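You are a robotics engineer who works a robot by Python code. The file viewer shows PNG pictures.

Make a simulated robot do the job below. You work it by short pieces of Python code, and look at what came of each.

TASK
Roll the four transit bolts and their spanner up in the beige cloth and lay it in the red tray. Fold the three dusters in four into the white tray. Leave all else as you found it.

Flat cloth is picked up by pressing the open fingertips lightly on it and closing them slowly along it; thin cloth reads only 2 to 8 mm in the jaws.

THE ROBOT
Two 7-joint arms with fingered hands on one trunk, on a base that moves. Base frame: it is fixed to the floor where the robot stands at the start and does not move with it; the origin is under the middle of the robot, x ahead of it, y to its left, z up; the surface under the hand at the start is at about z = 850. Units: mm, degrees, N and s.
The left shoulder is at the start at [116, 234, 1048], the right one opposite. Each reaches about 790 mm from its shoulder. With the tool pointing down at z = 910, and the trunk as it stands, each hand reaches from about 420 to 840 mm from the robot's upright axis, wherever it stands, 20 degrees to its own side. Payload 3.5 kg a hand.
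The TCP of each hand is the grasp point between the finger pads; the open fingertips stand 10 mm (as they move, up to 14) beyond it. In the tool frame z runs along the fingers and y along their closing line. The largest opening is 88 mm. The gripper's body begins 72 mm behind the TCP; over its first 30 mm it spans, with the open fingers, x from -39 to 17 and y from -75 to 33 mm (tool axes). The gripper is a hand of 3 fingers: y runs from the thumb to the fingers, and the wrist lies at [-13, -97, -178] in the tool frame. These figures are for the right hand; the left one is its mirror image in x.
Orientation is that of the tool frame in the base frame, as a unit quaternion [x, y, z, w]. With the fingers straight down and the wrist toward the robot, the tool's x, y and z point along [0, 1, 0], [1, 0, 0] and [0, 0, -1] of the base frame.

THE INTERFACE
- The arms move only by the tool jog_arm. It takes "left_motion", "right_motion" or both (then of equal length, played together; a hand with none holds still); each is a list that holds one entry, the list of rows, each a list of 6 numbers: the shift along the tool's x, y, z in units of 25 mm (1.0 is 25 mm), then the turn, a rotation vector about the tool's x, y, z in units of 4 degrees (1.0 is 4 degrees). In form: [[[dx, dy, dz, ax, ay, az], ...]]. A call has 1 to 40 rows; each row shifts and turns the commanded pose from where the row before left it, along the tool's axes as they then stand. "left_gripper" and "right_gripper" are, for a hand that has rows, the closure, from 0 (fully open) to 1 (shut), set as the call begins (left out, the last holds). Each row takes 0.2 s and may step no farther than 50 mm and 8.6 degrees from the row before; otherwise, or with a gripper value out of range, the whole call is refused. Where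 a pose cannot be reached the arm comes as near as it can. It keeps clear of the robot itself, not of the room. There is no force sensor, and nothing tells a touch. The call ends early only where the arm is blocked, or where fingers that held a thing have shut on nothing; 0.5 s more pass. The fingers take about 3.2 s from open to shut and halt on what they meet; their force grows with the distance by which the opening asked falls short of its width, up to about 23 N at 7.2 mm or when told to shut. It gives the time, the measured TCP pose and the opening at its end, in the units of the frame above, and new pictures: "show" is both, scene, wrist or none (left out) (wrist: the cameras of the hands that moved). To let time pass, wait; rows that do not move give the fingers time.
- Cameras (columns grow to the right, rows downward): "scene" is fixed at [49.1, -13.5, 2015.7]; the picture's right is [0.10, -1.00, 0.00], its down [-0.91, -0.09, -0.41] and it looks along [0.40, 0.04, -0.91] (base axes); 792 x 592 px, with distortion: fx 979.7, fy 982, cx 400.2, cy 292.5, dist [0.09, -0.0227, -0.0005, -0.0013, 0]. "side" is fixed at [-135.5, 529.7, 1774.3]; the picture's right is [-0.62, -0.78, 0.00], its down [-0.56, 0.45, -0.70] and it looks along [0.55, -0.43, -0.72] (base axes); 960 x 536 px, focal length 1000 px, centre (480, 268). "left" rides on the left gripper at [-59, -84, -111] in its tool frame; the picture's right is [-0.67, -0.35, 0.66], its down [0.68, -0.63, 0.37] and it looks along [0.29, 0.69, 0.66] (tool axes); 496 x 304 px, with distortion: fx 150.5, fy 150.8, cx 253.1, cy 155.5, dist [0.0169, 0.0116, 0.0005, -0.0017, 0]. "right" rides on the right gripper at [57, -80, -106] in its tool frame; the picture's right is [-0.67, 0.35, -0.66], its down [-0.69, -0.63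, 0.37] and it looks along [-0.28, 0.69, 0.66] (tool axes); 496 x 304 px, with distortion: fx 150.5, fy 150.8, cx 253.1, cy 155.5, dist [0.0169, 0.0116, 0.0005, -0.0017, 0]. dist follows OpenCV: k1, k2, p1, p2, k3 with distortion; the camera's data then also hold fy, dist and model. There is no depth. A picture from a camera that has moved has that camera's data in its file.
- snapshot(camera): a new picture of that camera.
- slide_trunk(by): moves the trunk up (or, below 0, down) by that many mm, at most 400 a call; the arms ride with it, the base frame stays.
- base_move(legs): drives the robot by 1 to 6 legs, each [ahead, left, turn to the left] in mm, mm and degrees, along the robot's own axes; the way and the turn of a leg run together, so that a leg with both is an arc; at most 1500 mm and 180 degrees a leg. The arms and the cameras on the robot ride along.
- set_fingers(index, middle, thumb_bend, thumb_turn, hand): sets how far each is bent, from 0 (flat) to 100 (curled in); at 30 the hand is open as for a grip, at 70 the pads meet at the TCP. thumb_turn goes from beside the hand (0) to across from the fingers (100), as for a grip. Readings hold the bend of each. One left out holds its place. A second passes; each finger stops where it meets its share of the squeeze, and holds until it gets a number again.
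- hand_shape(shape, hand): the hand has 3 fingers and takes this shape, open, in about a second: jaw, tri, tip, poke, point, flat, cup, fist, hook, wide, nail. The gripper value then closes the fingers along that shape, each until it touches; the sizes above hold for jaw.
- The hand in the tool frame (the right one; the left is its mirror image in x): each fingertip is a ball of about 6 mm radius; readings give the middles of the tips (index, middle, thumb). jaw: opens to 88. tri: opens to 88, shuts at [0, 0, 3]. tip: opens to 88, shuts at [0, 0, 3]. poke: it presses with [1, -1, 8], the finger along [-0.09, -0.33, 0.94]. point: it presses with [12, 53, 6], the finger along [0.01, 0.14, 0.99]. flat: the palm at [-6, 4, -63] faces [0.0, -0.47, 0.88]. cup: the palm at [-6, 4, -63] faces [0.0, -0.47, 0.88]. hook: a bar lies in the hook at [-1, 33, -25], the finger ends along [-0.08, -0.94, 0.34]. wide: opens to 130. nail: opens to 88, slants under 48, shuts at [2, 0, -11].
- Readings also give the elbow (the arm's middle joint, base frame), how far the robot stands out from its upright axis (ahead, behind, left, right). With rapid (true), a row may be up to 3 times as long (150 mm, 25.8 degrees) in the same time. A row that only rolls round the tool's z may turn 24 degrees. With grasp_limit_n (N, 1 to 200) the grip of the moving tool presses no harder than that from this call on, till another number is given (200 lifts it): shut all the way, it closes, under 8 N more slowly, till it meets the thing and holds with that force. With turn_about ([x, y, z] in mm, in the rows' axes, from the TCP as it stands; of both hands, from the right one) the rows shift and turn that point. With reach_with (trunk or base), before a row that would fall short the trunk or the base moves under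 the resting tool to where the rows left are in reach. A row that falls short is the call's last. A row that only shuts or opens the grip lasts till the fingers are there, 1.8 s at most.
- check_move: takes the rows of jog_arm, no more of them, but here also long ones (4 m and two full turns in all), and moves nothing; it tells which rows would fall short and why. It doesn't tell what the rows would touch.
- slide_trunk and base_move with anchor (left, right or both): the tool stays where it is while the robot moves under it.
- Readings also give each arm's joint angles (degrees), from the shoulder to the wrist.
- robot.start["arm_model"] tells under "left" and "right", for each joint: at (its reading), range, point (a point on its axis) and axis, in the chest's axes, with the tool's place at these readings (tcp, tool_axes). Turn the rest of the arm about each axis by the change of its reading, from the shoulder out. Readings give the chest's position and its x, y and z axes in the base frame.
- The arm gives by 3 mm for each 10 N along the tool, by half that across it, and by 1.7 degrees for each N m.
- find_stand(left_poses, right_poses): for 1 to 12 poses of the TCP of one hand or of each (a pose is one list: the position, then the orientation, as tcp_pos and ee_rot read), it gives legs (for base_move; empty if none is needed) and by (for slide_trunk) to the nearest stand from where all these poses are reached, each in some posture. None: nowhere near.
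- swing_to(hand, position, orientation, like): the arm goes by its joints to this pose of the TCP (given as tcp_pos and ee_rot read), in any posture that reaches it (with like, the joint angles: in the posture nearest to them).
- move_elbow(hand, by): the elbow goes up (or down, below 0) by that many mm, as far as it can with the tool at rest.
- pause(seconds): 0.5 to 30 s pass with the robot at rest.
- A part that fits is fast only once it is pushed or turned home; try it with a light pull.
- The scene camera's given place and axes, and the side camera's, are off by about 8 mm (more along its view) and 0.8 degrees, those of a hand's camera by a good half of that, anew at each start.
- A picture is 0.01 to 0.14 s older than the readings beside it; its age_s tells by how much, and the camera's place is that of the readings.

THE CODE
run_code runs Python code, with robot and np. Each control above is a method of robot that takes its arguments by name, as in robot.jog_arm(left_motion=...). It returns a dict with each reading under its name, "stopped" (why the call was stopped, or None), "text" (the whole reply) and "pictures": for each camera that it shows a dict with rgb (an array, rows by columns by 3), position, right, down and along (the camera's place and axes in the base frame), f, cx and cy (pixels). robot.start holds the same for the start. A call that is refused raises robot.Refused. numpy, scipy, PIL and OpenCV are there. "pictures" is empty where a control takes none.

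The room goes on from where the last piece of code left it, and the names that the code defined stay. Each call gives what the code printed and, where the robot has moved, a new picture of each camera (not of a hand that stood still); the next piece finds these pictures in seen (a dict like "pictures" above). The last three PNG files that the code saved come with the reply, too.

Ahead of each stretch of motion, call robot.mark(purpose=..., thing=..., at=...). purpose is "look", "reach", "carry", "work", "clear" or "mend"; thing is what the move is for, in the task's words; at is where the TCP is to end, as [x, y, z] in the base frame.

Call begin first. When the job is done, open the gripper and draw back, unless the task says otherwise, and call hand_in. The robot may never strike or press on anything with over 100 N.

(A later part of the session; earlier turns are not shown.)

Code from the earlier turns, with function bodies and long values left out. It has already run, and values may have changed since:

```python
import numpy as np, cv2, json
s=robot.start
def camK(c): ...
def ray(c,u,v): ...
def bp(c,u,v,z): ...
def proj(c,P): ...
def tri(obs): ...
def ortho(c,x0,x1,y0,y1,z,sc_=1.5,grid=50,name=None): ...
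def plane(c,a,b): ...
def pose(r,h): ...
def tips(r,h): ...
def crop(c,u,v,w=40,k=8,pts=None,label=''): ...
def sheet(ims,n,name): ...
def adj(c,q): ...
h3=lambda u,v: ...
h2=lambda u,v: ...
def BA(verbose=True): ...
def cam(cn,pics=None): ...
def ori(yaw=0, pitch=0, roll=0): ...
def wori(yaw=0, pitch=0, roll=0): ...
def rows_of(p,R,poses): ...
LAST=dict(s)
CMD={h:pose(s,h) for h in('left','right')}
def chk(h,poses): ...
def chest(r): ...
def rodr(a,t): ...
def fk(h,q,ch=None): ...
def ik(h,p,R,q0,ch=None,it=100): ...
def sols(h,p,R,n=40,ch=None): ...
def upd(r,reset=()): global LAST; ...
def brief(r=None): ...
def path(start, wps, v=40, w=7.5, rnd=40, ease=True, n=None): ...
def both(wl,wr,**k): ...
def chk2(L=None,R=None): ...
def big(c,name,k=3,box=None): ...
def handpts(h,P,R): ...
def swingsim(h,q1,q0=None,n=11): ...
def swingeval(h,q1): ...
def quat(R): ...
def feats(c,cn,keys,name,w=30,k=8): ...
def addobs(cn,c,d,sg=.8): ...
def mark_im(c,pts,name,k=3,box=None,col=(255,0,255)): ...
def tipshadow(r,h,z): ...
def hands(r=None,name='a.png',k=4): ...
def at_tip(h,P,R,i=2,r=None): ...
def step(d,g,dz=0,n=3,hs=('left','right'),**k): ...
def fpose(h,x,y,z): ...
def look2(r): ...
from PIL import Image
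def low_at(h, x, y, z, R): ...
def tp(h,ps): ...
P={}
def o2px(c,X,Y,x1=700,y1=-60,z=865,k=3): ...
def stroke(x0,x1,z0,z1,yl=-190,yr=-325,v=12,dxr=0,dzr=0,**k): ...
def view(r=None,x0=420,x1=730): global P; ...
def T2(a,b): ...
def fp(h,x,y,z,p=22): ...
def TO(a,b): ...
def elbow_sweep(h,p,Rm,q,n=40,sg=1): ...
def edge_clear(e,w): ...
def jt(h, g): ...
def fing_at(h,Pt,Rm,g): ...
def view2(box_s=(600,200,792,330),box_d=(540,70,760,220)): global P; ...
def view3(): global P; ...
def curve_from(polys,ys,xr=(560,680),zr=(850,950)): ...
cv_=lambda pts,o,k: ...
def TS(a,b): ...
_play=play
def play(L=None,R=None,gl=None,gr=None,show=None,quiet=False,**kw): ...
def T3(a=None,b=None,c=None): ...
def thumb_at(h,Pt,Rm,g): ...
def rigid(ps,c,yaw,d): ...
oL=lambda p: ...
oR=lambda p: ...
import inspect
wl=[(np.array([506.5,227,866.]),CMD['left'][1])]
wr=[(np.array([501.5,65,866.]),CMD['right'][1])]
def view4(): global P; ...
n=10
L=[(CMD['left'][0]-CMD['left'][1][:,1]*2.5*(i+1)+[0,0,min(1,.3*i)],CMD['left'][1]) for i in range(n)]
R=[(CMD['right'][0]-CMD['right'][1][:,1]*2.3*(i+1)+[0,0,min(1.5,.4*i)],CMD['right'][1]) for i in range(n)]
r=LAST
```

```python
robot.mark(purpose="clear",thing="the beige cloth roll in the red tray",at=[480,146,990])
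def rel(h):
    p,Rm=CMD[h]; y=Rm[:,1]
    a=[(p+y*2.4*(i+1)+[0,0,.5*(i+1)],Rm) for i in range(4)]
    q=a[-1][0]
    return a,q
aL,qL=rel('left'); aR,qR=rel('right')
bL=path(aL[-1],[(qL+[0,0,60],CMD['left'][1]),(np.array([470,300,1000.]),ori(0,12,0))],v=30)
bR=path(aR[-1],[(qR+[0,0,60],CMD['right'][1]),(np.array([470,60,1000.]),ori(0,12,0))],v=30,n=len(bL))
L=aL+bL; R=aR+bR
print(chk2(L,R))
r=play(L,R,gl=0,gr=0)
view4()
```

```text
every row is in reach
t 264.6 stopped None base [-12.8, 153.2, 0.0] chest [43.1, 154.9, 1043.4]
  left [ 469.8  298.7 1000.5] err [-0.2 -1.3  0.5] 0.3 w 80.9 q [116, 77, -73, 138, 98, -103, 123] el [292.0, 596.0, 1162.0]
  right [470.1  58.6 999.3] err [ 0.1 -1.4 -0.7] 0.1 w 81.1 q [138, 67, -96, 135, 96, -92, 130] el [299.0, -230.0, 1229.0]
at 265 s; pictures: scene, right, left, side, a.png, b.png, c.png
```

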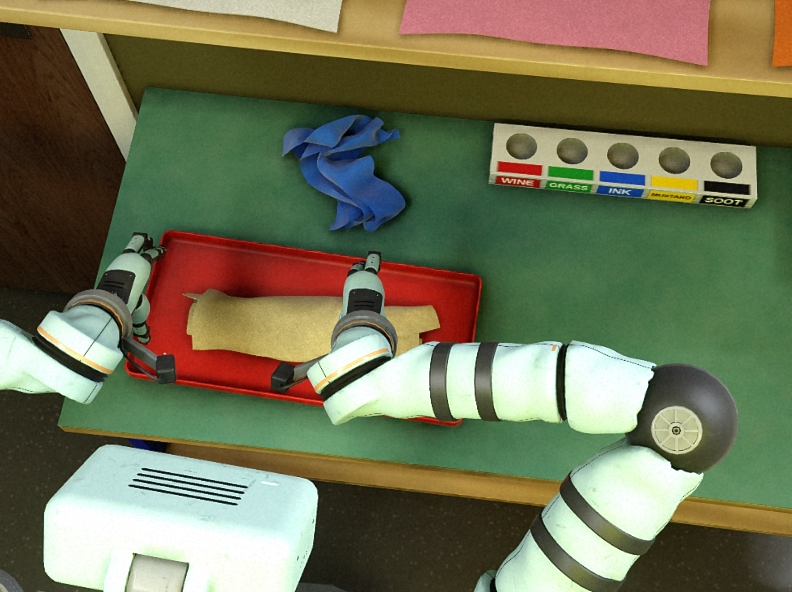

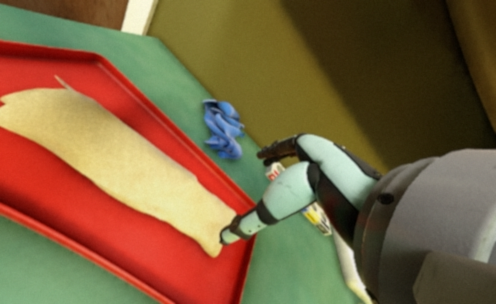

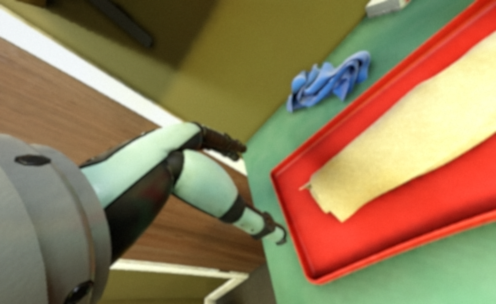

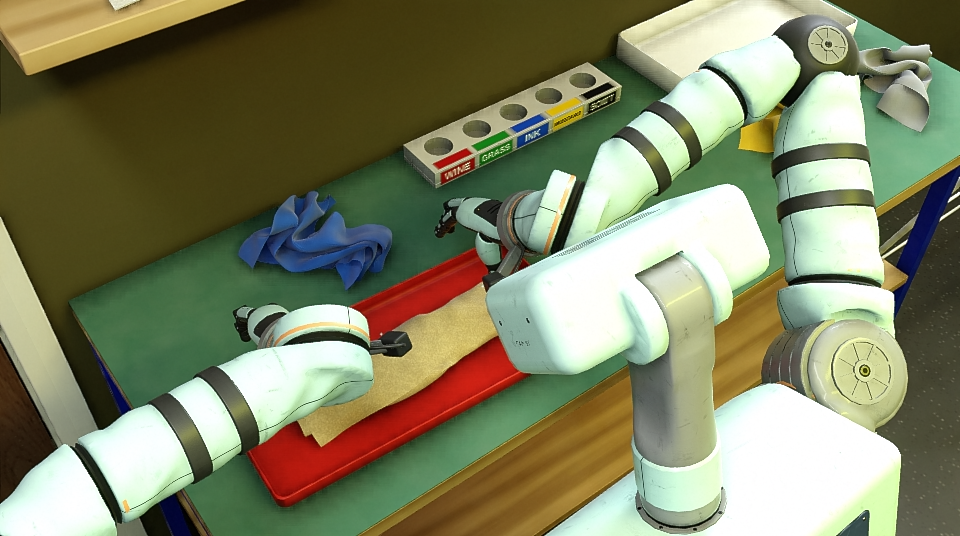

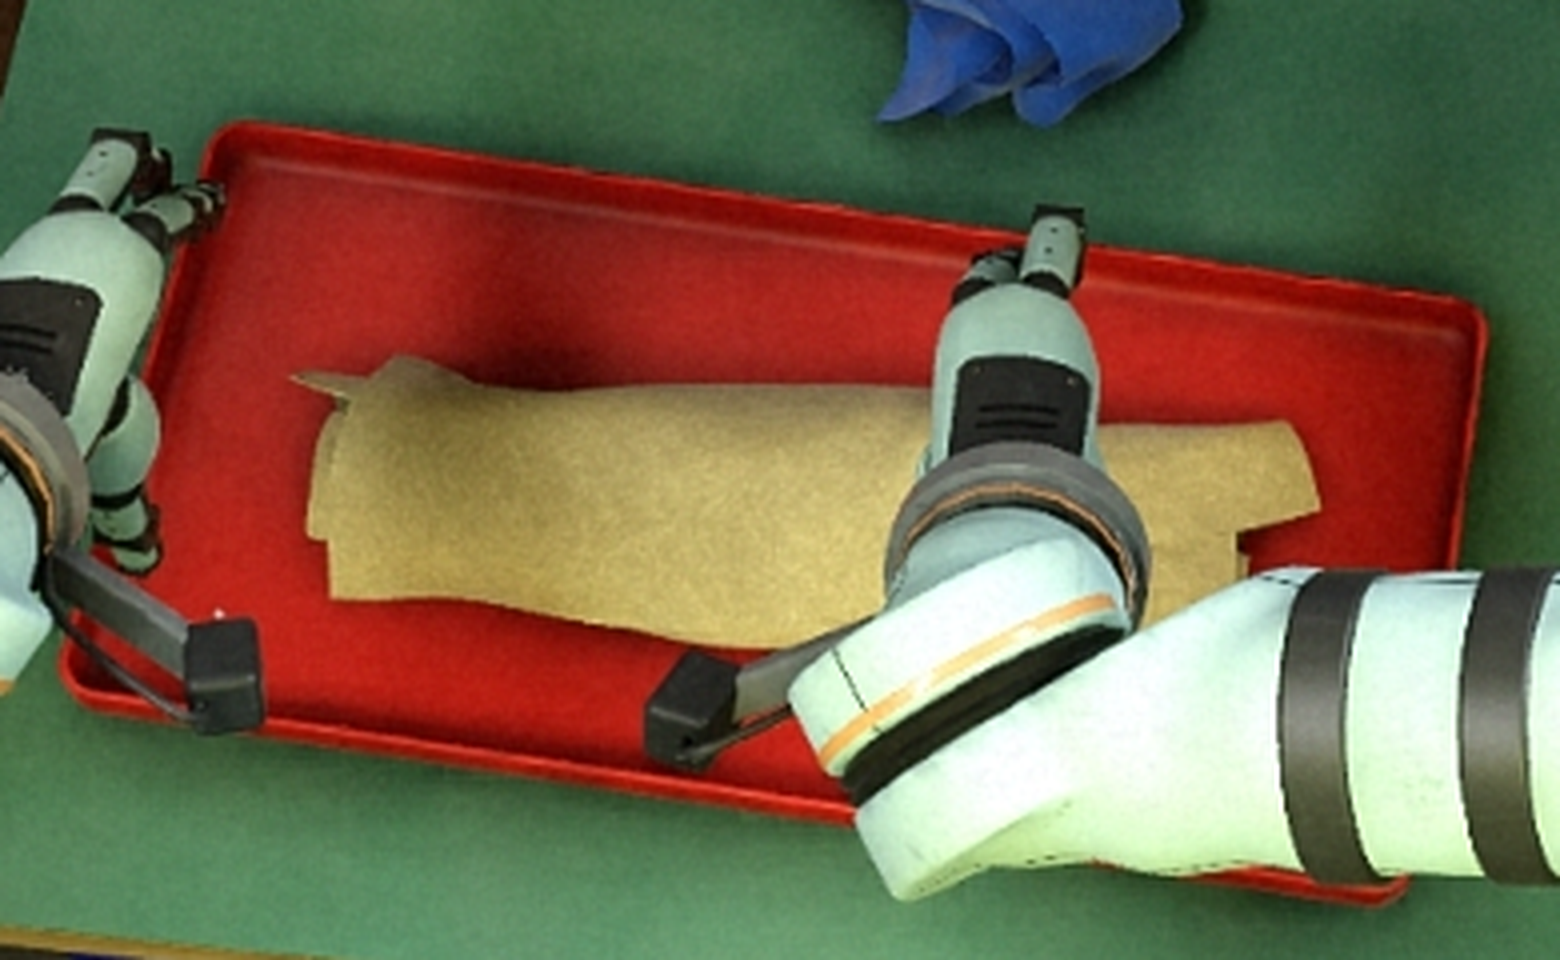

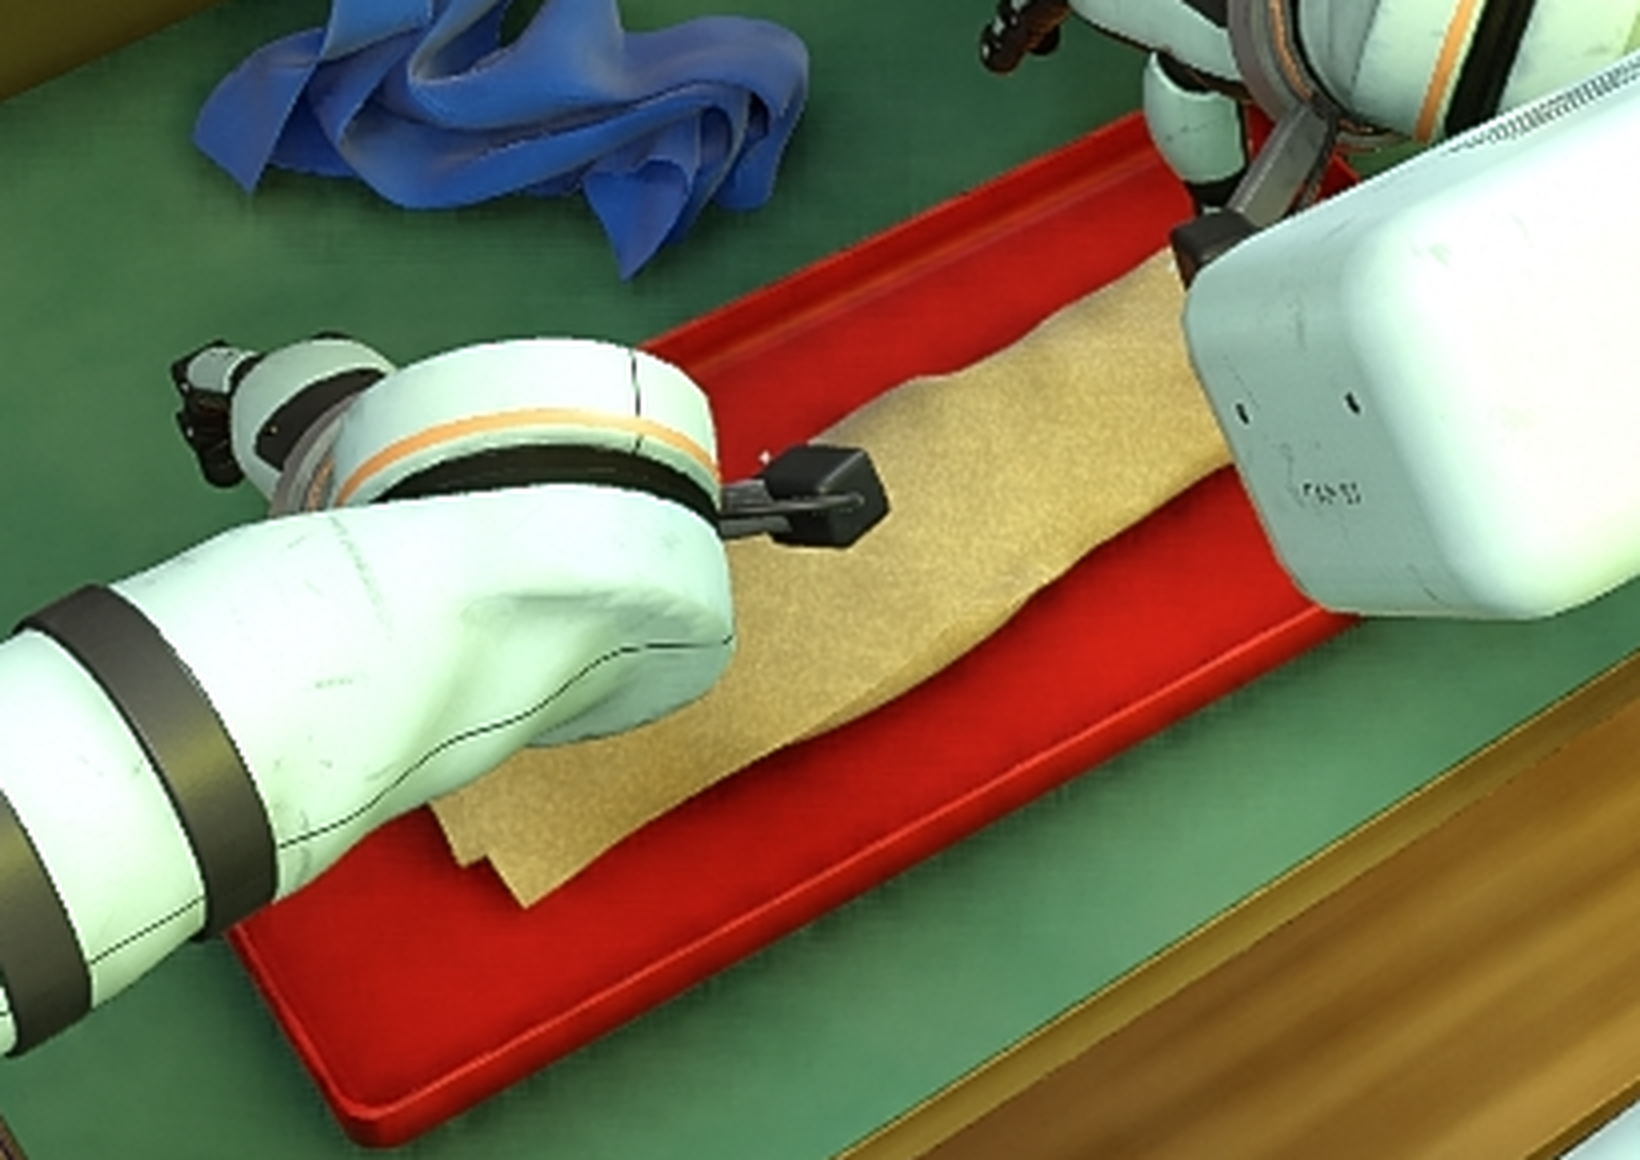

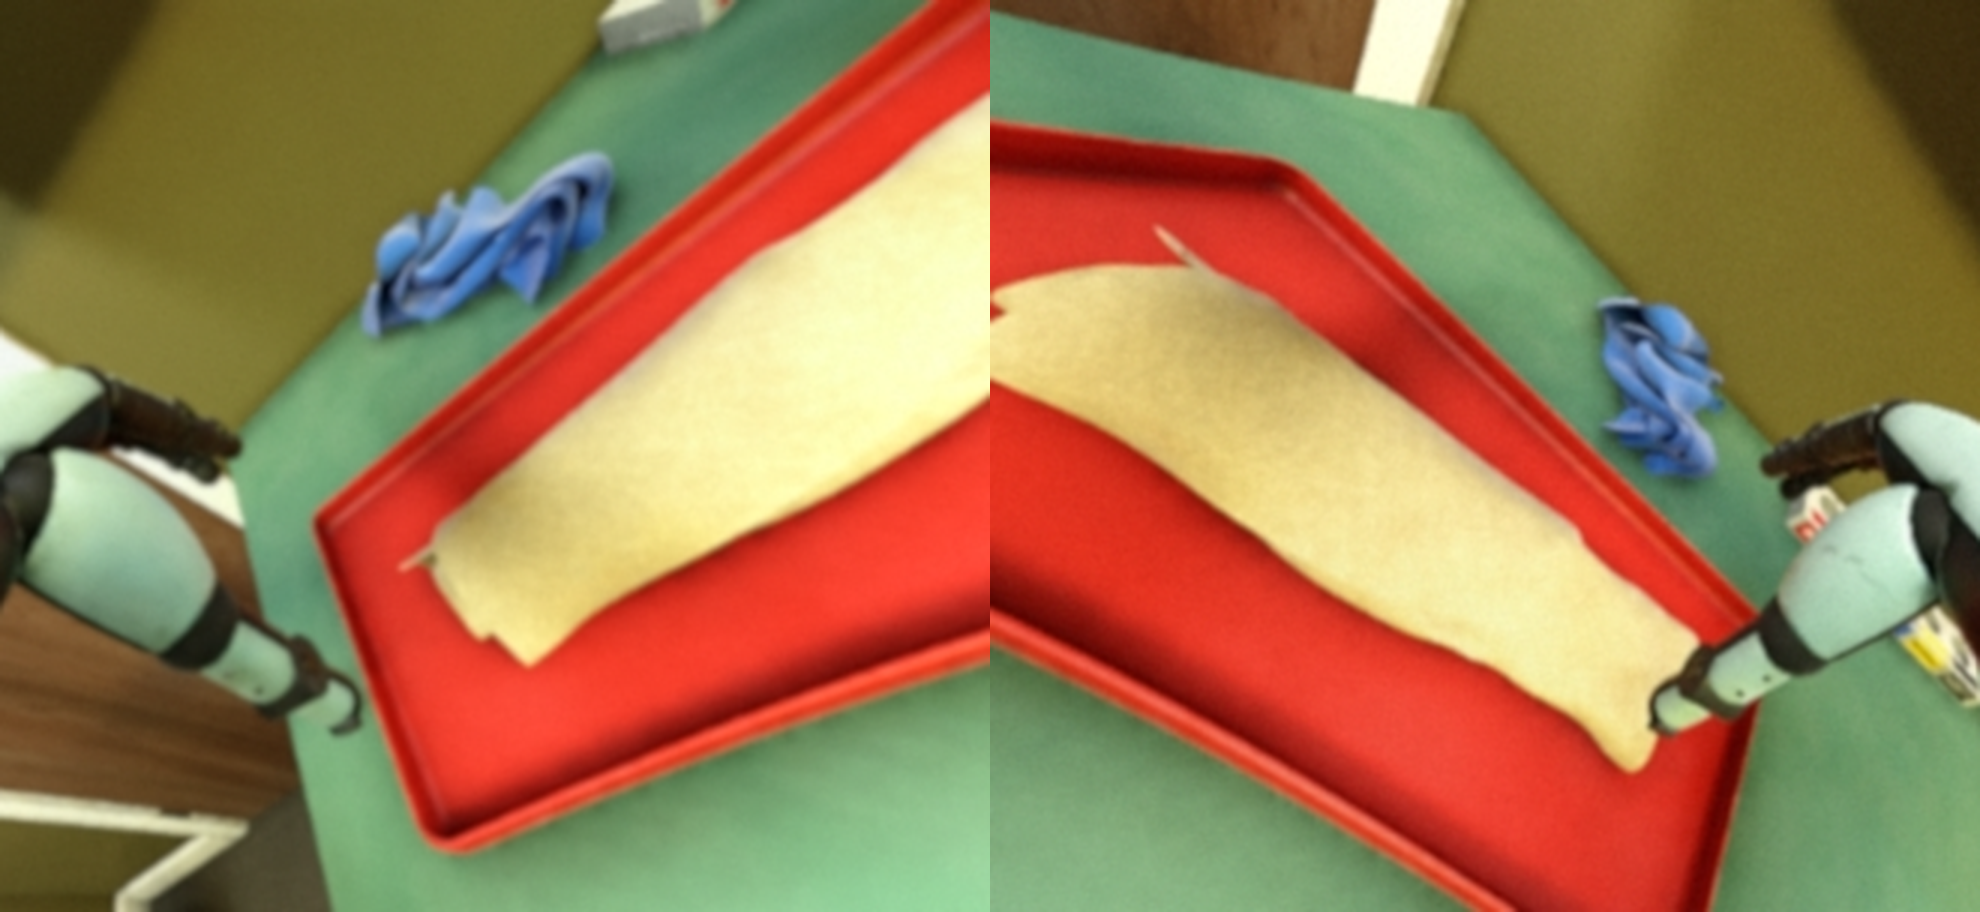

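```python
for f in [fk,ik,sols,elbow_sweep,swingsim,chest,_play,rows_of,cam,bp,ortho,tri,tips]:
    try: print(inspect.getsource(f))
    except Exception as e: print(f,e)
import json
print(json.dumps(robot.start['arm_model']['right'])[:2500])
print(LAST['text'])
```

```text
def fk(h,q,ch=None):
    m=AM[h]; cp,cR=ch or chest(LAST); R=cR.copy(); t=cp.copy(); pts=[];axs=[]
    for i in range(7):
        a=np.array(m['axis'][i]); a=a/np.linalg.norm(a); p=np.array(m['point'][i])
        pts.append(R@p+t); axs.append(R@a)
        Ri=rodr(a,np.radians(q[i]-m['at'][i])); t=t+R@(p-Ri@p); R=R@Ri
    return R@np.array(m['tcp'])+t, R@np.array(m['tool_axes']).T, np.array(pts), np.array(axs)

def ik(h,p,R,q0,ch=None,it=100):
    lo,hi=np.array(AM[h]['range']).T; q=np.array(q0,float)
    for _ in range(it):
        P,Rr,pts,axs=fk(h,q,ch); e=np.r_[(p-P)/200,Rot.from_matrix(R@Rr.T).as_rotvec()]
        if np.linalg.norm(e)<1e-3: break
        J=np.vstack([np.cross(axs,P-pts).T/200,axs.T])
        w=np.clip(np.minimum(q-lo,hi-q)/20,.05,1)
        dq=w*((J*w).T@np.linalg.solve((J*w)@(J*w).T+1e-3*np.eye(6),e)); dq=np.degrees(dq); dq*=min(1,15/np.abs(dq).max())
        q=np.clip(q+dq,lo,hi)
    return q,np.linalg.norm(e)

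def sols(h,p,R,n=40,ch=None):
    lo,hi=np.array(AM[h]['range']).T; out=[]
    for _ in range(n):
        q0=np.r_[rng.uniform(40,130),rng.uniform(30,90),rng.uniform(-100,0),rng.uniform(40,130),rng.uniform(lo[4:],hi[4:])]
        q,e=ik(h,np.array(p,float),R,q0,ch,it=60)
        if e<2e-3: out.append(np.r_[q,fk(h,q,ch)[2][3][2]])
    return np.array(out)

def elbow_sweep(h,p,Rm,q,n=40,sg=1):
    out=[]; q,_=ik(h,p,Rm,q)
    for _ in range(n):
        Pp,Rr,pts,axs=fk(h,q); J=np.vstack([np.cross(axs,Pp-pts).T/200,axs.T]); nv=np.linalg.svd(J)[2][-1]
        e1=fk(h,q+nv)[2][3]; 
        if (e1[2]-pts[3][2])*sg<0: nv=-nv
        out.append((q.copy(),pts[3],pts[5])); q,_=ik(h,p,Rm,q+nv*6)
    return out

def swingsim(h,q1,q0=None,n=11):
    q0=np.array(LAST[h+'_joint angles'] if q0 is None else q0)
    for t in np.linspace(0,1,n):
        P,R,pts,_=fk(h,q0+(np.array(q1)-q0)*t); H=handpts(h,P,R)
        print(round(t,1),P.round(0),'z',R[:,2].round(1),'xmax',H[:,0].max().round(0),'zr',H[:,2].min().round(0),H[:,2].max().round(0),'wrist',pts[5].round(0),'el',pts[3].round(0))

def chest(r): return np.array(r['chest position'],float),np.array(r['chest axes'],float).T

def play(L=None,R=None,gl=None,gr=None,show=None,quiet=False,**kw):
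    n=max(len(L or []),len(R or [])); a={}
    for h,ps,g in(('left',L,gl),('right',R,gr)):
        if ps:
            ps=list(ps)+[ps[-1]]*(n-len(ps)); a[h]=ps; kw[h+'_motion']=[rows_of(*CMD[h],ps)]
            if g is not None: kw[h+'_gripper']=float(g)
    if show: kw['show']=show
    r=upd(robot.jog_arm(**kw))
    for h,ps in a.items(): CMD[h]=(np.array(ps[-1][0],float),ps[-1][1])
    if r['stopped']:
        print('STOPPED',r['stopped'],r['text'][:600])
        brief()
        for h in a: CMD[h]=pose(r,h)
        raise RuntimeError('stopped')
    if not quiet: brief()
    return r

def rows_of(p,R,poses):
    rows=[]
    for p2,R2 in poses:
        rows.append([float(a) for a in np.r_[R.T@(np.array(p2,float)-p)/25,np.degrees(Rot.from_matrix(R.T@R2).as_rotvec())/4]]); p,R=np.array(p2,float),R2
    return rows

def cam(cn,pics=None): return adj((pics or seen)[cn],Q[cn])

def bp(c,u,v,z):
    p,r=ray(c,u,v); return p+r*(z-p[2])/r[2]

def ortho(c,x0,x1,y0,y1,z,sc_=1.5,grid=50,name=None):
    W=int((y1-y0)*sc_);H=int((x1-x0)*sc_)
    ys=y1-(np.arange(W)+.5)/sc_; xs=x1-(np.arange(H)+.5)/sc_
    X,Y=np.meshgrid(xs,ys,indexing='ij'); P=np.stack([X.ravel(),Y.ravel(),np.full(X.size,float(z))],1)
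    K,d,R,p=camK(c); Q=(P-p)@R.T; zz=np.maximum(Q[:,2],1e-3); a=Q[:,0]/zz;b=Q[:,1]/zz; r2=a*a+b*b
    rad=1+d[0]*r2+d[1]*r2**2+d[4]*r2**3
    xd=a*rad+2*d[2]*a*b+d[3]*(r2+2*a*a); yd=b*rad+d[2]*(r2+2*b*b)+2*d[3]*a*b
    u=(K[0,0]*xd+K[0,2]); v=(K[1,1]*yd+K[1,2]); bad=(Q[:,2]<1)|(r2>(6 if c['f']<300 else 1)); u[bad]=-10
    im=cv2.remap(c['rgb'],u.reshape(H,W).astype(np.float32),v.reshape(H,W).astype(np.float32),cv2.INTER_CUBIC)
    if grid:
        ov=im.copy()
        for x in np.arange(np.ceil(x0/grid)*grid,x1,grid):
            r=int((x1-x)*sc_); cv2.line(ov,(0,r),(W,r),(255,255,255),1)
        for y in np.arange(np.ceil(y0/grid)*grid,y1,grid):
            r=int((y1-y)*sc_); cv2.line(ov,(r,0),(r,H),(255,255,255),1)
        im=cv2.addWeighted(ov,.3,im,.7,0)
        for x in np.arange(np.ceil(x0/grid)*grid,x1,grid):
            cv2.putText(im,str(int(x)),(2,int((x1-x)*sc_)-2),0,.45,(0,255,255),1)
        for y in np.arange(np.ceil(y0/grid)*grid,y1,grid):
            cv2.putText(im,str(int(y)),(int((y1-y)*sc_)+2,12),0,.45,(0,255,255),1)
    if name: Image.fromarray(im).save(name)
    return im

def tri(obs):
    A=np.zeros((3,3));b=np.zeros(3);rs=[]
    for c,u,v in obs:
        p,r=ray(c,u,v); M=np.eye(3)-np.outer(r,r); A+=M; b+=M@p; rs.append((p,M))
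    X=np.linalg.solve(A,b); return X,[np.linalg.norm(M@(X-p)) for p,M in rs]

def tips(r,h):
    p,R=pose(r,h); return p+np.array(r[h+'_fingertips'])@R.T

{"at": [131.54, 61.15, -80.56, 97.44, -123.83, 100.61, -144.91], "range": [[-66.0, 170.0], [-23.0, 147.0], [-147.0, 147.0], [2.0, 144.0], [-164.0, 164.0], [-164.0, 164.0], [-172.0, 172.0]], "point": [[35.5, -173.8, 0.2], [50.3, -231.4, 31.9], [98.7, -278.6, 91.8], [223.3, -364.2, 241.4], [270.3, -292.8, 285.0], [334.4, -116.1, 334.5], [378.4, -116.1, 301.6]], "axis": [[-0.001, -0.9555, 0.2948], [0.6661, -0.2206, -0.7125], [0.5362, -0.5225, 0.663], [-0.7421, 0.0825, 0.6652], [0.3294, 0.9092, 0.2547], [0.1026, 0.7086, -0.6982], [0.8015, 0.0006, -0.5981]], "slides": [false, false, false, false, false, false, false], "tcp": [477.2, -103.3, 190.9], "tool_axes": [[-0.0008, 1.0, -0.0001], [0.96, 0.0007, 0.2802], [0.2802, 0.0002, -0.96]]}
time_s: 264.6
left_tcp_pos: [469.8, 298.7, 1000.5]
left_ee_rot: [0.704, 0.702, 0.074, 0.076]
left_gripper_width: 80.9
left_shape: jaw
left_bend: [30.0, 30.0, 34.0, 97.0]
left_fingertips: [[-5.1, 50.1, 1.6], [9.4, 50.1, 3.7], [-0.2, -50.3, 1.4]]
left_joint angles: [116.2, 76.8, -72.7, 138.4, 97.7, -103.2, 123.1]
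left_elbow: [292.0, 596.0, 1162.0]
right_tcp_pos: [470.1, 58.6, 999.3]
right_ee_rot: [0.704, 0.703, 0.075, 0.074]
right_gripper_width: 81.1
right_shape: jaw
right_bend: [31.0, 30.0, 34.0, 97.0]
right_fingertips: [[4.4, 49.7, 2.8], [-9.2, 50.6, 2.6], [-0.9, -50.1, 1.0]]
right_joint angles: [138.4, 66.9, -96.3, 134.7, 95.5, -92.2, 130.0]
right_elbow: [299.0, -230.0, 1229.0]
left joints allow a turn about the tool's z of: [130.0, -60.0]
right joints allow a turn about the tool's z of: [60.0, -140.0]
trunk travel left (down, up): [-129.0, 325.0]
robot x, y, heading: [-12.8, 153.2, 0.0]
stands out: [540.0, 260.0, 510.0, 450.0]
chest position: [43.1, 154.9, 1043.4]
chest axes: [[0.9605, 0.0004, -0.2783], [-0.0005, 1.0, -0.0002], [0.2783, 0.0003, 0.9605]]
at 265 s; pictures: none, as the robot has not moved
```

```python
def sim(h,poses,q0=None,ch=None,every=1,pr=True):
    q=np.array(LAST[h+'_joint angles'] if q0 is None else q0,float); out=[]
    for i,(p,Rm) in enumerate(poses):
        q,e=ik(h,np.array(p,float),Rm,q,ch); pts=fk(h,q,ch)[2]; out.append((q.copy(),e,pts))
        if pr and (i%every==0 or i==len(poses)-1): print(' ',h[0],np.round(p).astype(int),'e %.3f'%e,q.round().astype(int),'el',pts[3].round().astype(int),'wr',pts[5].round().astype(int))
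    return out
W={}
for h,y in(('left',295),('right',100)):
    W[h]=[(np.array([480,y,1470.]),ori(0,10,0)),fing_at(h,[625,y,1380],ori(0,35,0),0),fing_at(h,[625,y,1347],ori(0,35,0),0),fing_at(h,[550,y,1347],ori(0,72,0),0),fing_at(h,[550,y,1347],ori(0,72,0),1),(np.array([480,y,1420.]),ori(0,45,0))]
    sim(h,path(CMD[h],W[h],v=100,w=20),every=2)
print(chk2(W['left'],W['right']))
```

```text
l [ 471  299 1052] e 0.000 [ 122   77  -71  132  107 -104  117] el [ 283  593 1182] wr [ 340  312 1207]
  l [ 475  297 1243] e 0.000 [ 144   70  -69   99  132 -121  103] el [ 269  546 1254] wr [ 346  310 1399]
  l [ 479  295 1434] e 0.001 [ 165   34  -62   17  126 -141   71] el [ 232  359 1336] wr [ 352  308 1592]
  l [ 580  293 1353] e 0.000 [146  61 -71  79  99 -98  80] el [ 286  504 1268] wr [ 398  306 1443]
  l [ 538  293 1304] e 0.000 [136  76 -73 122  58 -94 112] el [ 268  578 1222] wr [ 337  306 1285]
  l [ 496  295 1401] e 0.001 [ 153   70  -70   99   92 -100   92] el [ 244  542 1277] wr [ 296  307 1435]
  l [ 480  295 1420] e 0.000 [ 157   66  -70   89  102 -106   88] el [ 237  524 1294] wr [ 286  308 1477]
  r [ 471   64 1052] e 0.000 [143  67 -94 128 105 -93 122] el [ 285 -228 1246] wr [ 340   52 1207]
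  r [ 475   81 1243] e 0.000 [ 159   60  -88   95  132 -107  101] el [ 251 -185 1301] wr [ 346   68 1399]
  r [ 479   97 1433] e 0.059 [ 169   23  -79    8  136 -131   68] el [ 219   12 1329] wr [ 344   80 1579]
  r [ 579  102 1353] e 0.292 [ 159   14 -111    2  141  -98   48] el [ 277   49 1274] wr [ 443  128 1495]
  r [ 538  102 1304] e 0.903 [ 155    0 -139    2  143  -96   64] el [ 286  101 1222] wr [ 449  247 1408]
  r [ 496  100 1401] e 0.524 [ 167   11 -137    2  163 -104   53] el [ 245   58 1293] wr [ 365  157 1535]
  r [ 480  100 1420] e 0.407 [ 170   13 -131    2  163 -109   53] el [ 232   51 1305] wr [ 342  140 1555]
left hand would fall short: row 1 (row 1: the arm is stretched; short by 36.0 mm and 0.0 degrees; another posture of the arm reaches the last pose; with reach_with the robot looks for a place from which the rows are in reach)
right hand would fall short: row 1, 2 (row 1: the arm is stretched; short by 53.0 mm and 0.0 degrees; another posture of the arm reaches the last pose; with reach_with the robot looks for a place from which the rows are in reach)
at 267 s; pictures: scene, side
```

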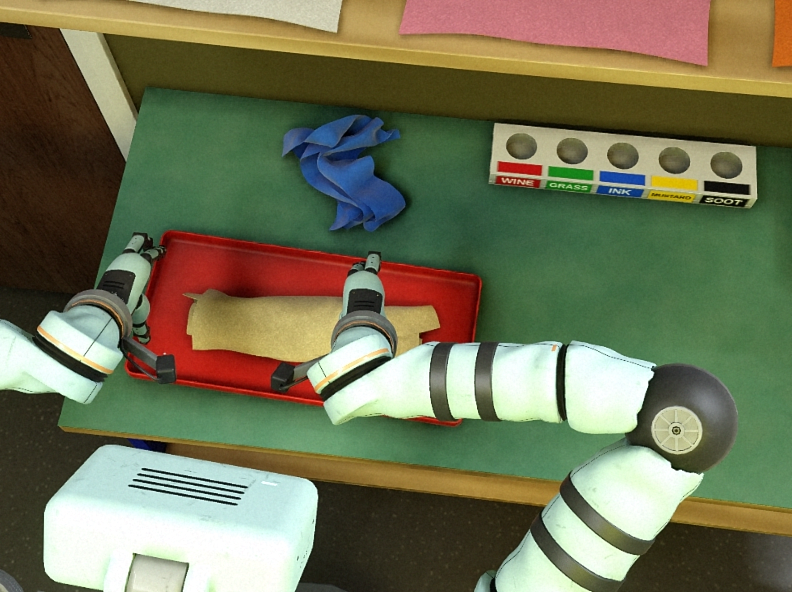

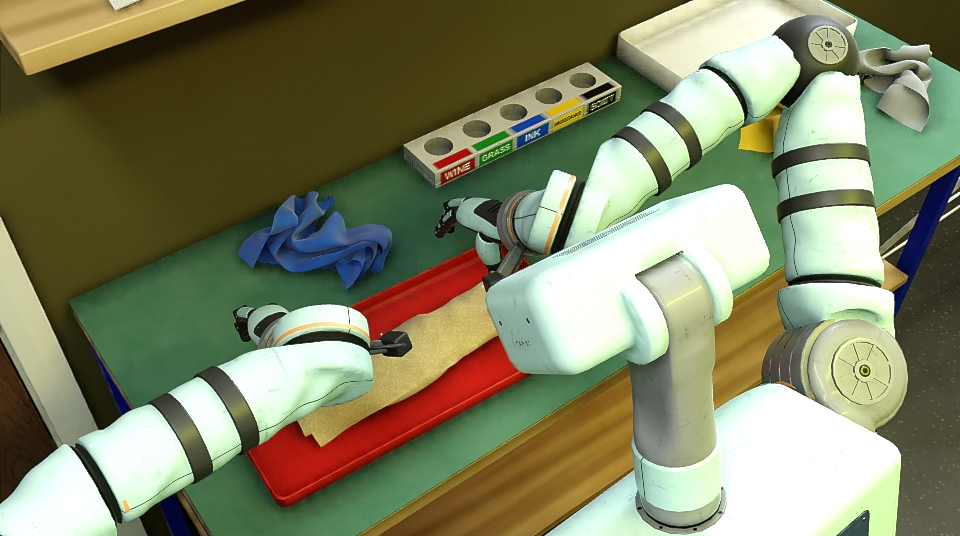

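```python
robot.mark(purpose="reach",thing="the white duster on the shelf",at=[470,180,1190])
r=robot.slide_trunk(by=190); upd(r,reset=('left','right')); brief(); print(r['text'])
for h in('left','right'): sim(h,path(CMD[h],W[h],v=100,w=20),every=2)
print(chk2(W['left'],W['right']))
```

```text
t 270.3 stopped None base [-12.8, 153.2, 0.0] chest [-24.8, 155.0, 1242.7]
  left [ 471.4  298.4 1189. ] err [0. 0. 0.] 0.0 w 80.9 q [96, 68, -72, 124, 88, -95, 112] el [247.0, 584.0, 1344.0]
  right [ 471.3   58.5 1188.4] err [0. 0. 0.] 0.0 w 81.1 q [112, 60, -89, 121, 88, -88, 119] el [260.0, -226.0, 1397.0]
time_s: 270.3
left_tcp_pos: [471.4, 298.4, 1189.0]
left_ee_rot: [0.703, 0.703, 0.073, 0.073]
left_gripper_width: 80.9
left_shape: jaw
left_bend: [30.0, 30.0, 34.0, 97.0]
left_fingertips: [[-5.1, 50.1, 1.6], [9.4, 50.1, 3.7], [-0.2, -50.3, 1.4]]
left_joint angles: [96.1, 67.6, -72.4, 124.5, 87.6, -95.4, 111.7]
left_elbow: [247.0, 584.0, 1344.0]
right_tcp_pos: [471.3, 58.5, 1188.4]
right_ee_rot: [0.704, 0.703, 0.073, 0.073]
right_gripper_width: 81.1
right_shape: jaw
right_bend: [31.0, 30.0, 34.0, 97.0]
right_fingertips: [[4.4, 49.7, 2.8], [-9.2, 50.6, 2.6], [-0.9, -50.1, 1.0]]
right_joint angles: [112.2, 60.2, -89.4, 121.4, 87.8, -88.4, 119.1]
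right_elbow: [260.0, -226.0, 1397.0]
trunk travel left (down, up): [-319.0, 135.0]
robot x, y, heading: [-12.8, 153.2, 0.0]
stands out: [550.0, 260.0, 490.0, 450.0]
chest position: [-24.8, 155.0, 1242.7]
chest axes: [[0.9985, 0.0004, -0.0543], [-0.0004, 1.0, -0.0002], [0.0543, 0.0002, 0.9985]]
  l [ 473  298 1242] e 0.000 [102  68 -70 119  96 -97 107] el [ 242  578 1367] wr [ 343  310 1396]
  l [ 479  295 1433] e 0.000 [ 123   61  -67   88  121 -112   92] el [ 230  525 1447] wr [ 352  308 1590]
  l [ 579  293 1353] e 0.000 [103  61 -65 101  71 -87  95] el [ 265  549 1368] wr [ 398  306 1443]
  l [ 538  293 1304] e 0.000 [ 85  63 -70 126  22 -98 125] el [ 261  583 1295] wr [ 337  306 1285]
  l [ 496  295 1401] e 0.000 [ 102   69  -60  124   64 -100  111] el [ 235  581 1374] wr [ 296  307 1435]
  l [ 480  295 1420] e 0.000 [ 108   69  -58  121   78 -102  108] el [ 227  577 1395] wr [ 286  308 1477]
  r [ 473   66 1241] e 0.000 [117  60 -87 115  97 -90 113] el [ 252 -218 1418] wr [ 342   54 1396]
  r [ 479   94 1431] e 0.000 [ 134   51  -82   82  123 -103   94] el [ 225 -156 1486] wr [ 352   81 1588]
  r [ 579  102 1355] e 0.000 [120  50 -86  94  75 -82 106] el [ 269 -167 1429] wr [ 398   89 1446]
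  r [ 539  102 1304] e 0.000 [ 110   49  -95  119   38 -112  147] el [ 293 -180 1377] wr [ 337   89 1286]
  r [ 496  100 1401] e 0.000 [ 126   56  -85  117   68 -100  128] el [ 240 -194 1452] wr [ 296   88 1435]
  r [ 480  100 1420] e 0.000 [130  57 -83 114  80 -98 121] el [ 226 -194 1468] wr [ 286   87 1477]
every row is in reach
at 271 s; pictures: scene, right, left, side
```

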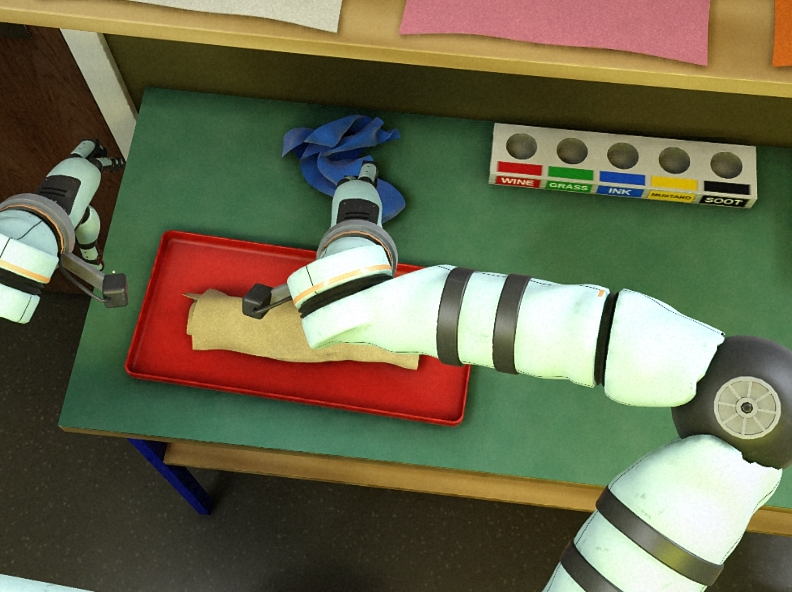

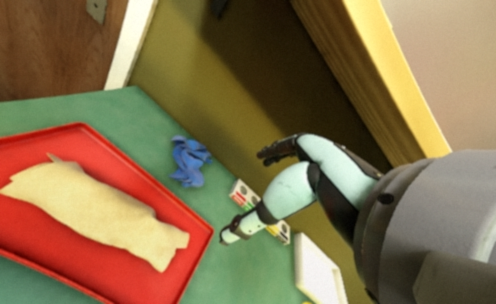

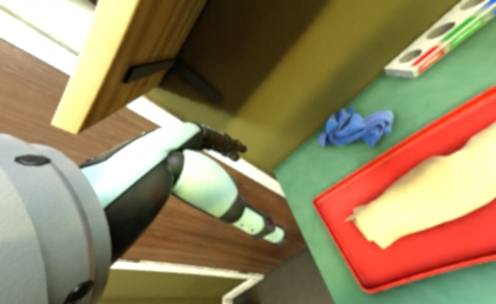

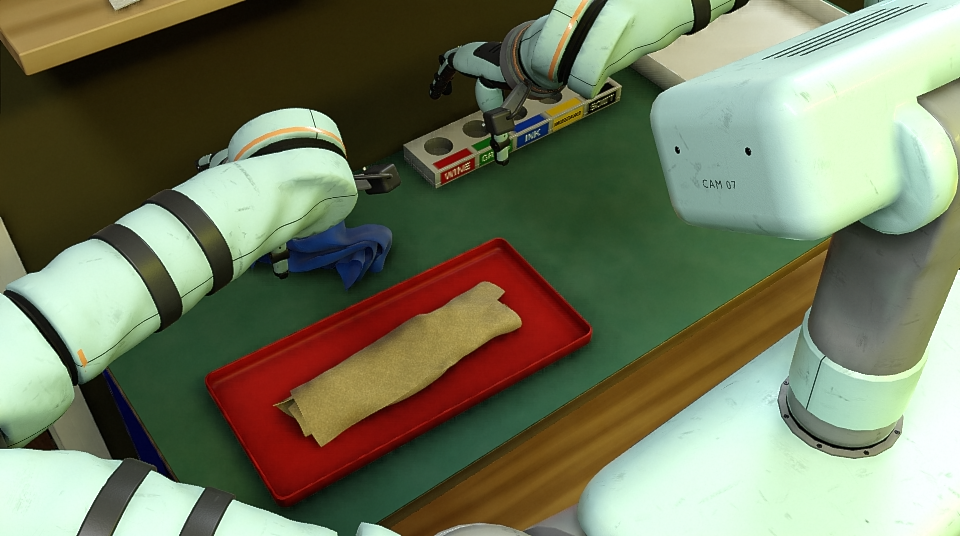

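```python
P1={k:seen[k] for k in seen}
robot.mark(purpose="reach",thing="the white duster on the shelf",at=[500,195,1470])
L,R=both([(np.array([472,296,1390.]),ori(0,10,0)),(np.array([500,295,1475.]),ori(0,8,0))],[(np.array([472,80,1390.]),ori(0,10,0)),(np.array([500,90,1475.]),ori(0,8,0))])
print(chk2(L,R)); r=play(L,R)
P={n:robot.snapshot(camera=n)['pictures'][n] for n in ('scene','side','left','right')}; P2=P
Image.fromarray(np.vstack([mark_im(P['left'],None,None,3),mark_im(P['right'],None,None,3)])).save('c.png')
```

```text
every row is in reach
t 273.1 stopped None base [-12.8, 153.2, 0.0] chest [-25.6, 155.2, 1242.6]
  left [ 497.   294.9 1476.2] err [-3.  -0.1  1.2] 0.3 w 80.9 q [127, 54, -67, 72, 125, -117, 85] el [235.0, 491.0, 1466.0]
  right [ 497.3   90.  1476.8] err [-2.7  0.   1.8] 0.3 w 81.1 q [136, 45, -80, 65, 128, -109, 85] el [228.0, -125.0, 1494.0]
at 274 s; pictures: scene, right, left, side, c.png
```

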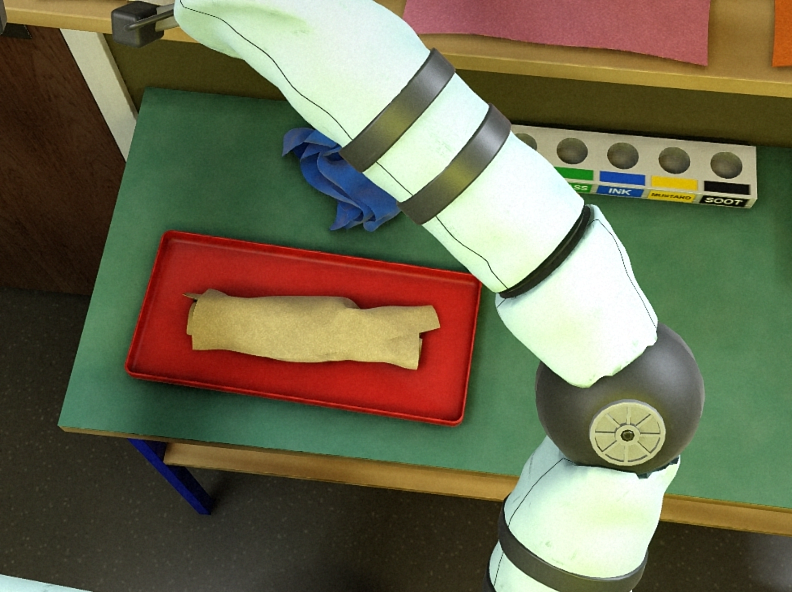

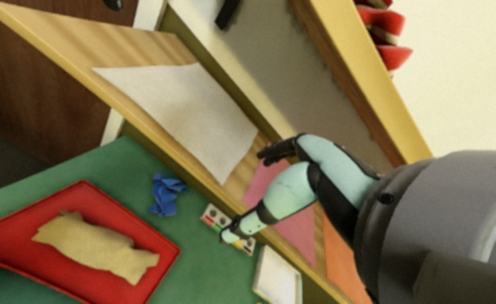

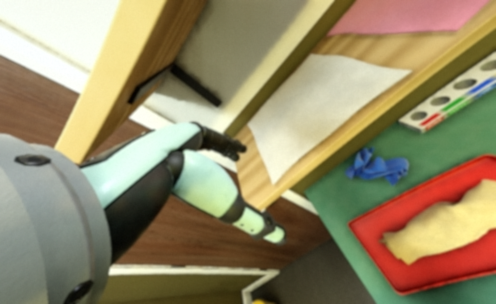

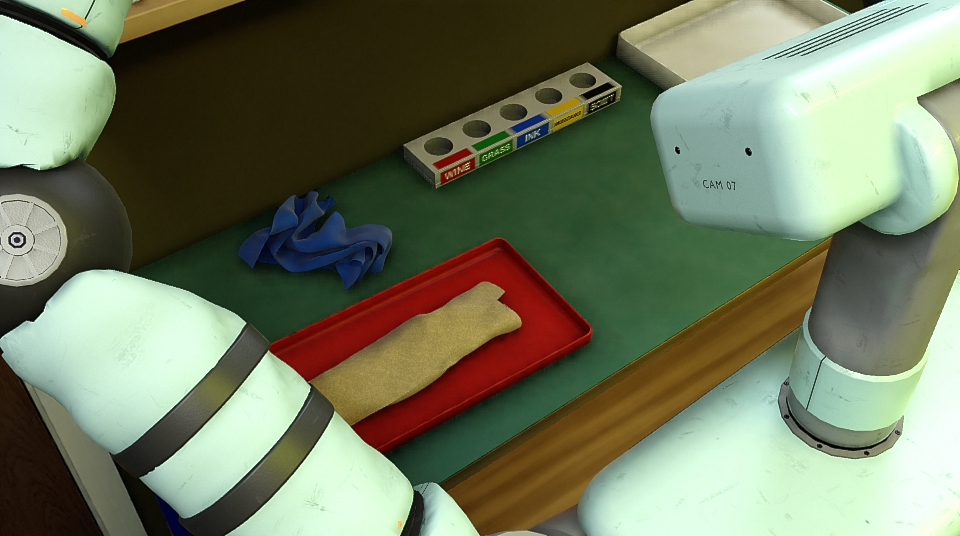

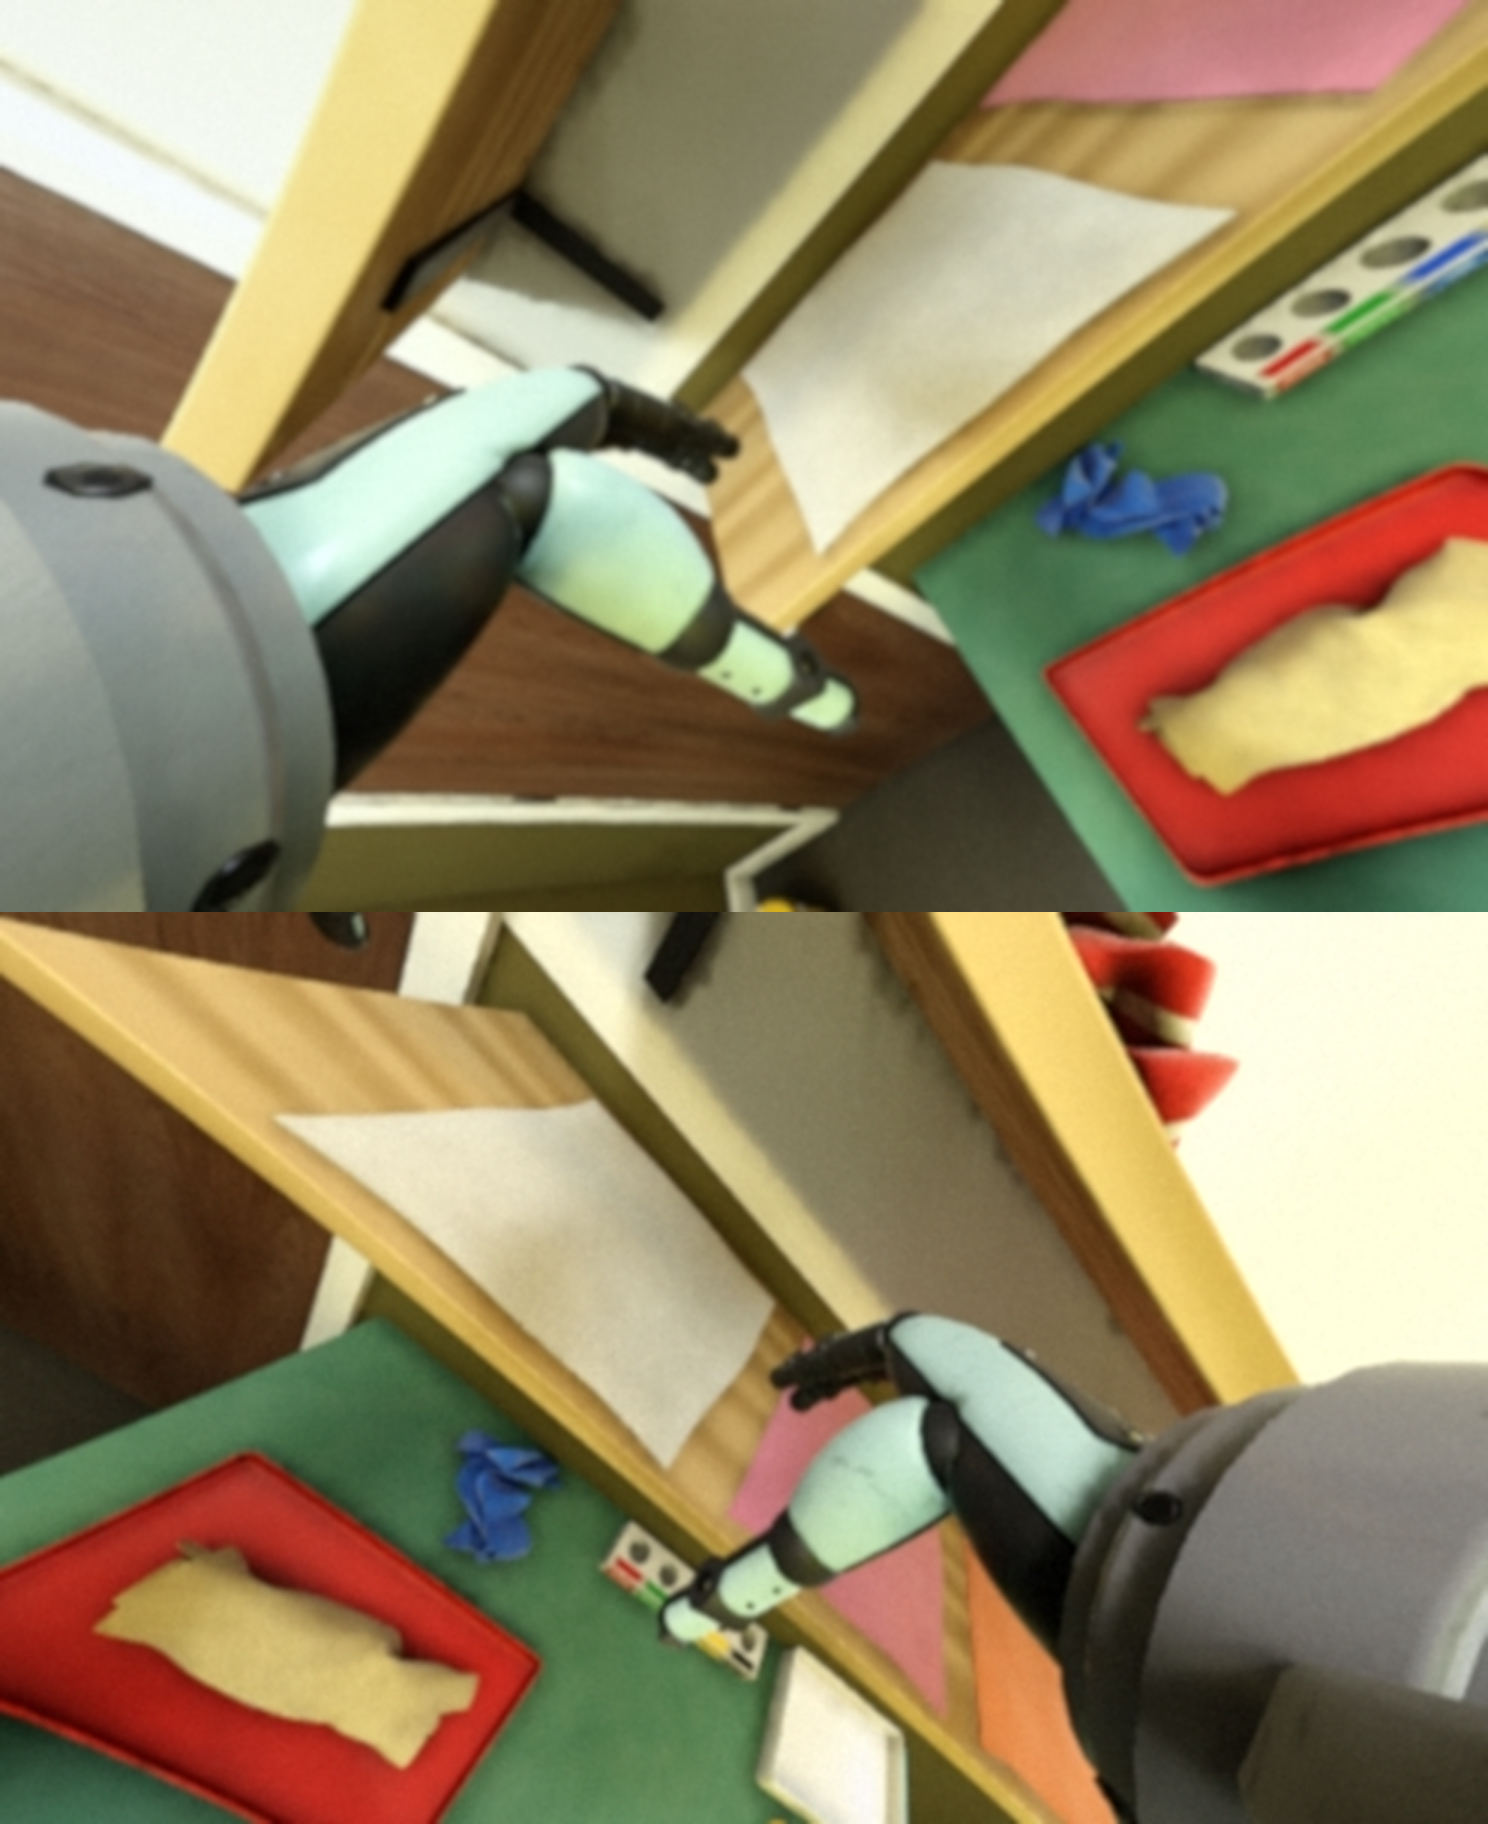

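```python
cl,cr=cam('left',P2),cam('right',P2); cs=cam('scene',s['pictures']); cd=cam('side',P1)
f=lambda u,v,o=0:((u+.5)/3-.5,(v-o+.5)/3-.5)
pairs={'NL':((820,553),(275,1119)),'NR':((1238,213),(667,1467)),'FR':((932,162),(777,1305)),'FL':((743,373),(598,1101)),'pinkNL':((1376,90),(726,1516))}
for k,(a,b) in pairs.items(): print(k,tri([(cl,*f(*a)),(cr,*f(*b,912))]))
big(s['pictures']['scene'],'a.png',4,(100,0,500,80)); big(P1['side'],'b.png',6,(0,0,260,90))
A=ortho(cl,520,880,-100,440,1345,sc_=1.6); B=ortho(cr,520,880,-100,440,1345,sc_=1.6); C=ortho(cr,520,880,-900,-90,1345,sc_=1.6*540/810)
Image.fromarray(np.vstack([A,B,C[:,:A.shape[1]] if C.shape[1]>=A.shape[1] else np.pad(C,((0,0),(0,A.shape[1]-C.shape[1]),(0,0)))])).save('c.png')
```

```text
NL (array([ 576.7,  325.1, 1362. ]), [np.float64(1.0143756408605693), np.float64(1.0143756408605942)])
NR (array([ 563.8,   79.8, 1364.6]), [np.float64(0.1309407400953258), np.float64(0.1309407400954876)])
FR (array([ 831.7,   59. , 1356.4]), [np.float64(1.0364118322854614), np.float64(1.036411832284959)])
FL (array([ 836. ,  313.1, 1358.4]), [np.float64(0.37739969308969107), np.float64(0.3773996930898263)])
pinkNL (array([ 567.7,   27.4, 1362.3]), [np.float64(0.8519136374099043), np.float64(0.85191363740991)])
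at 274 s; pictures: a.png, b.png, c.png
```

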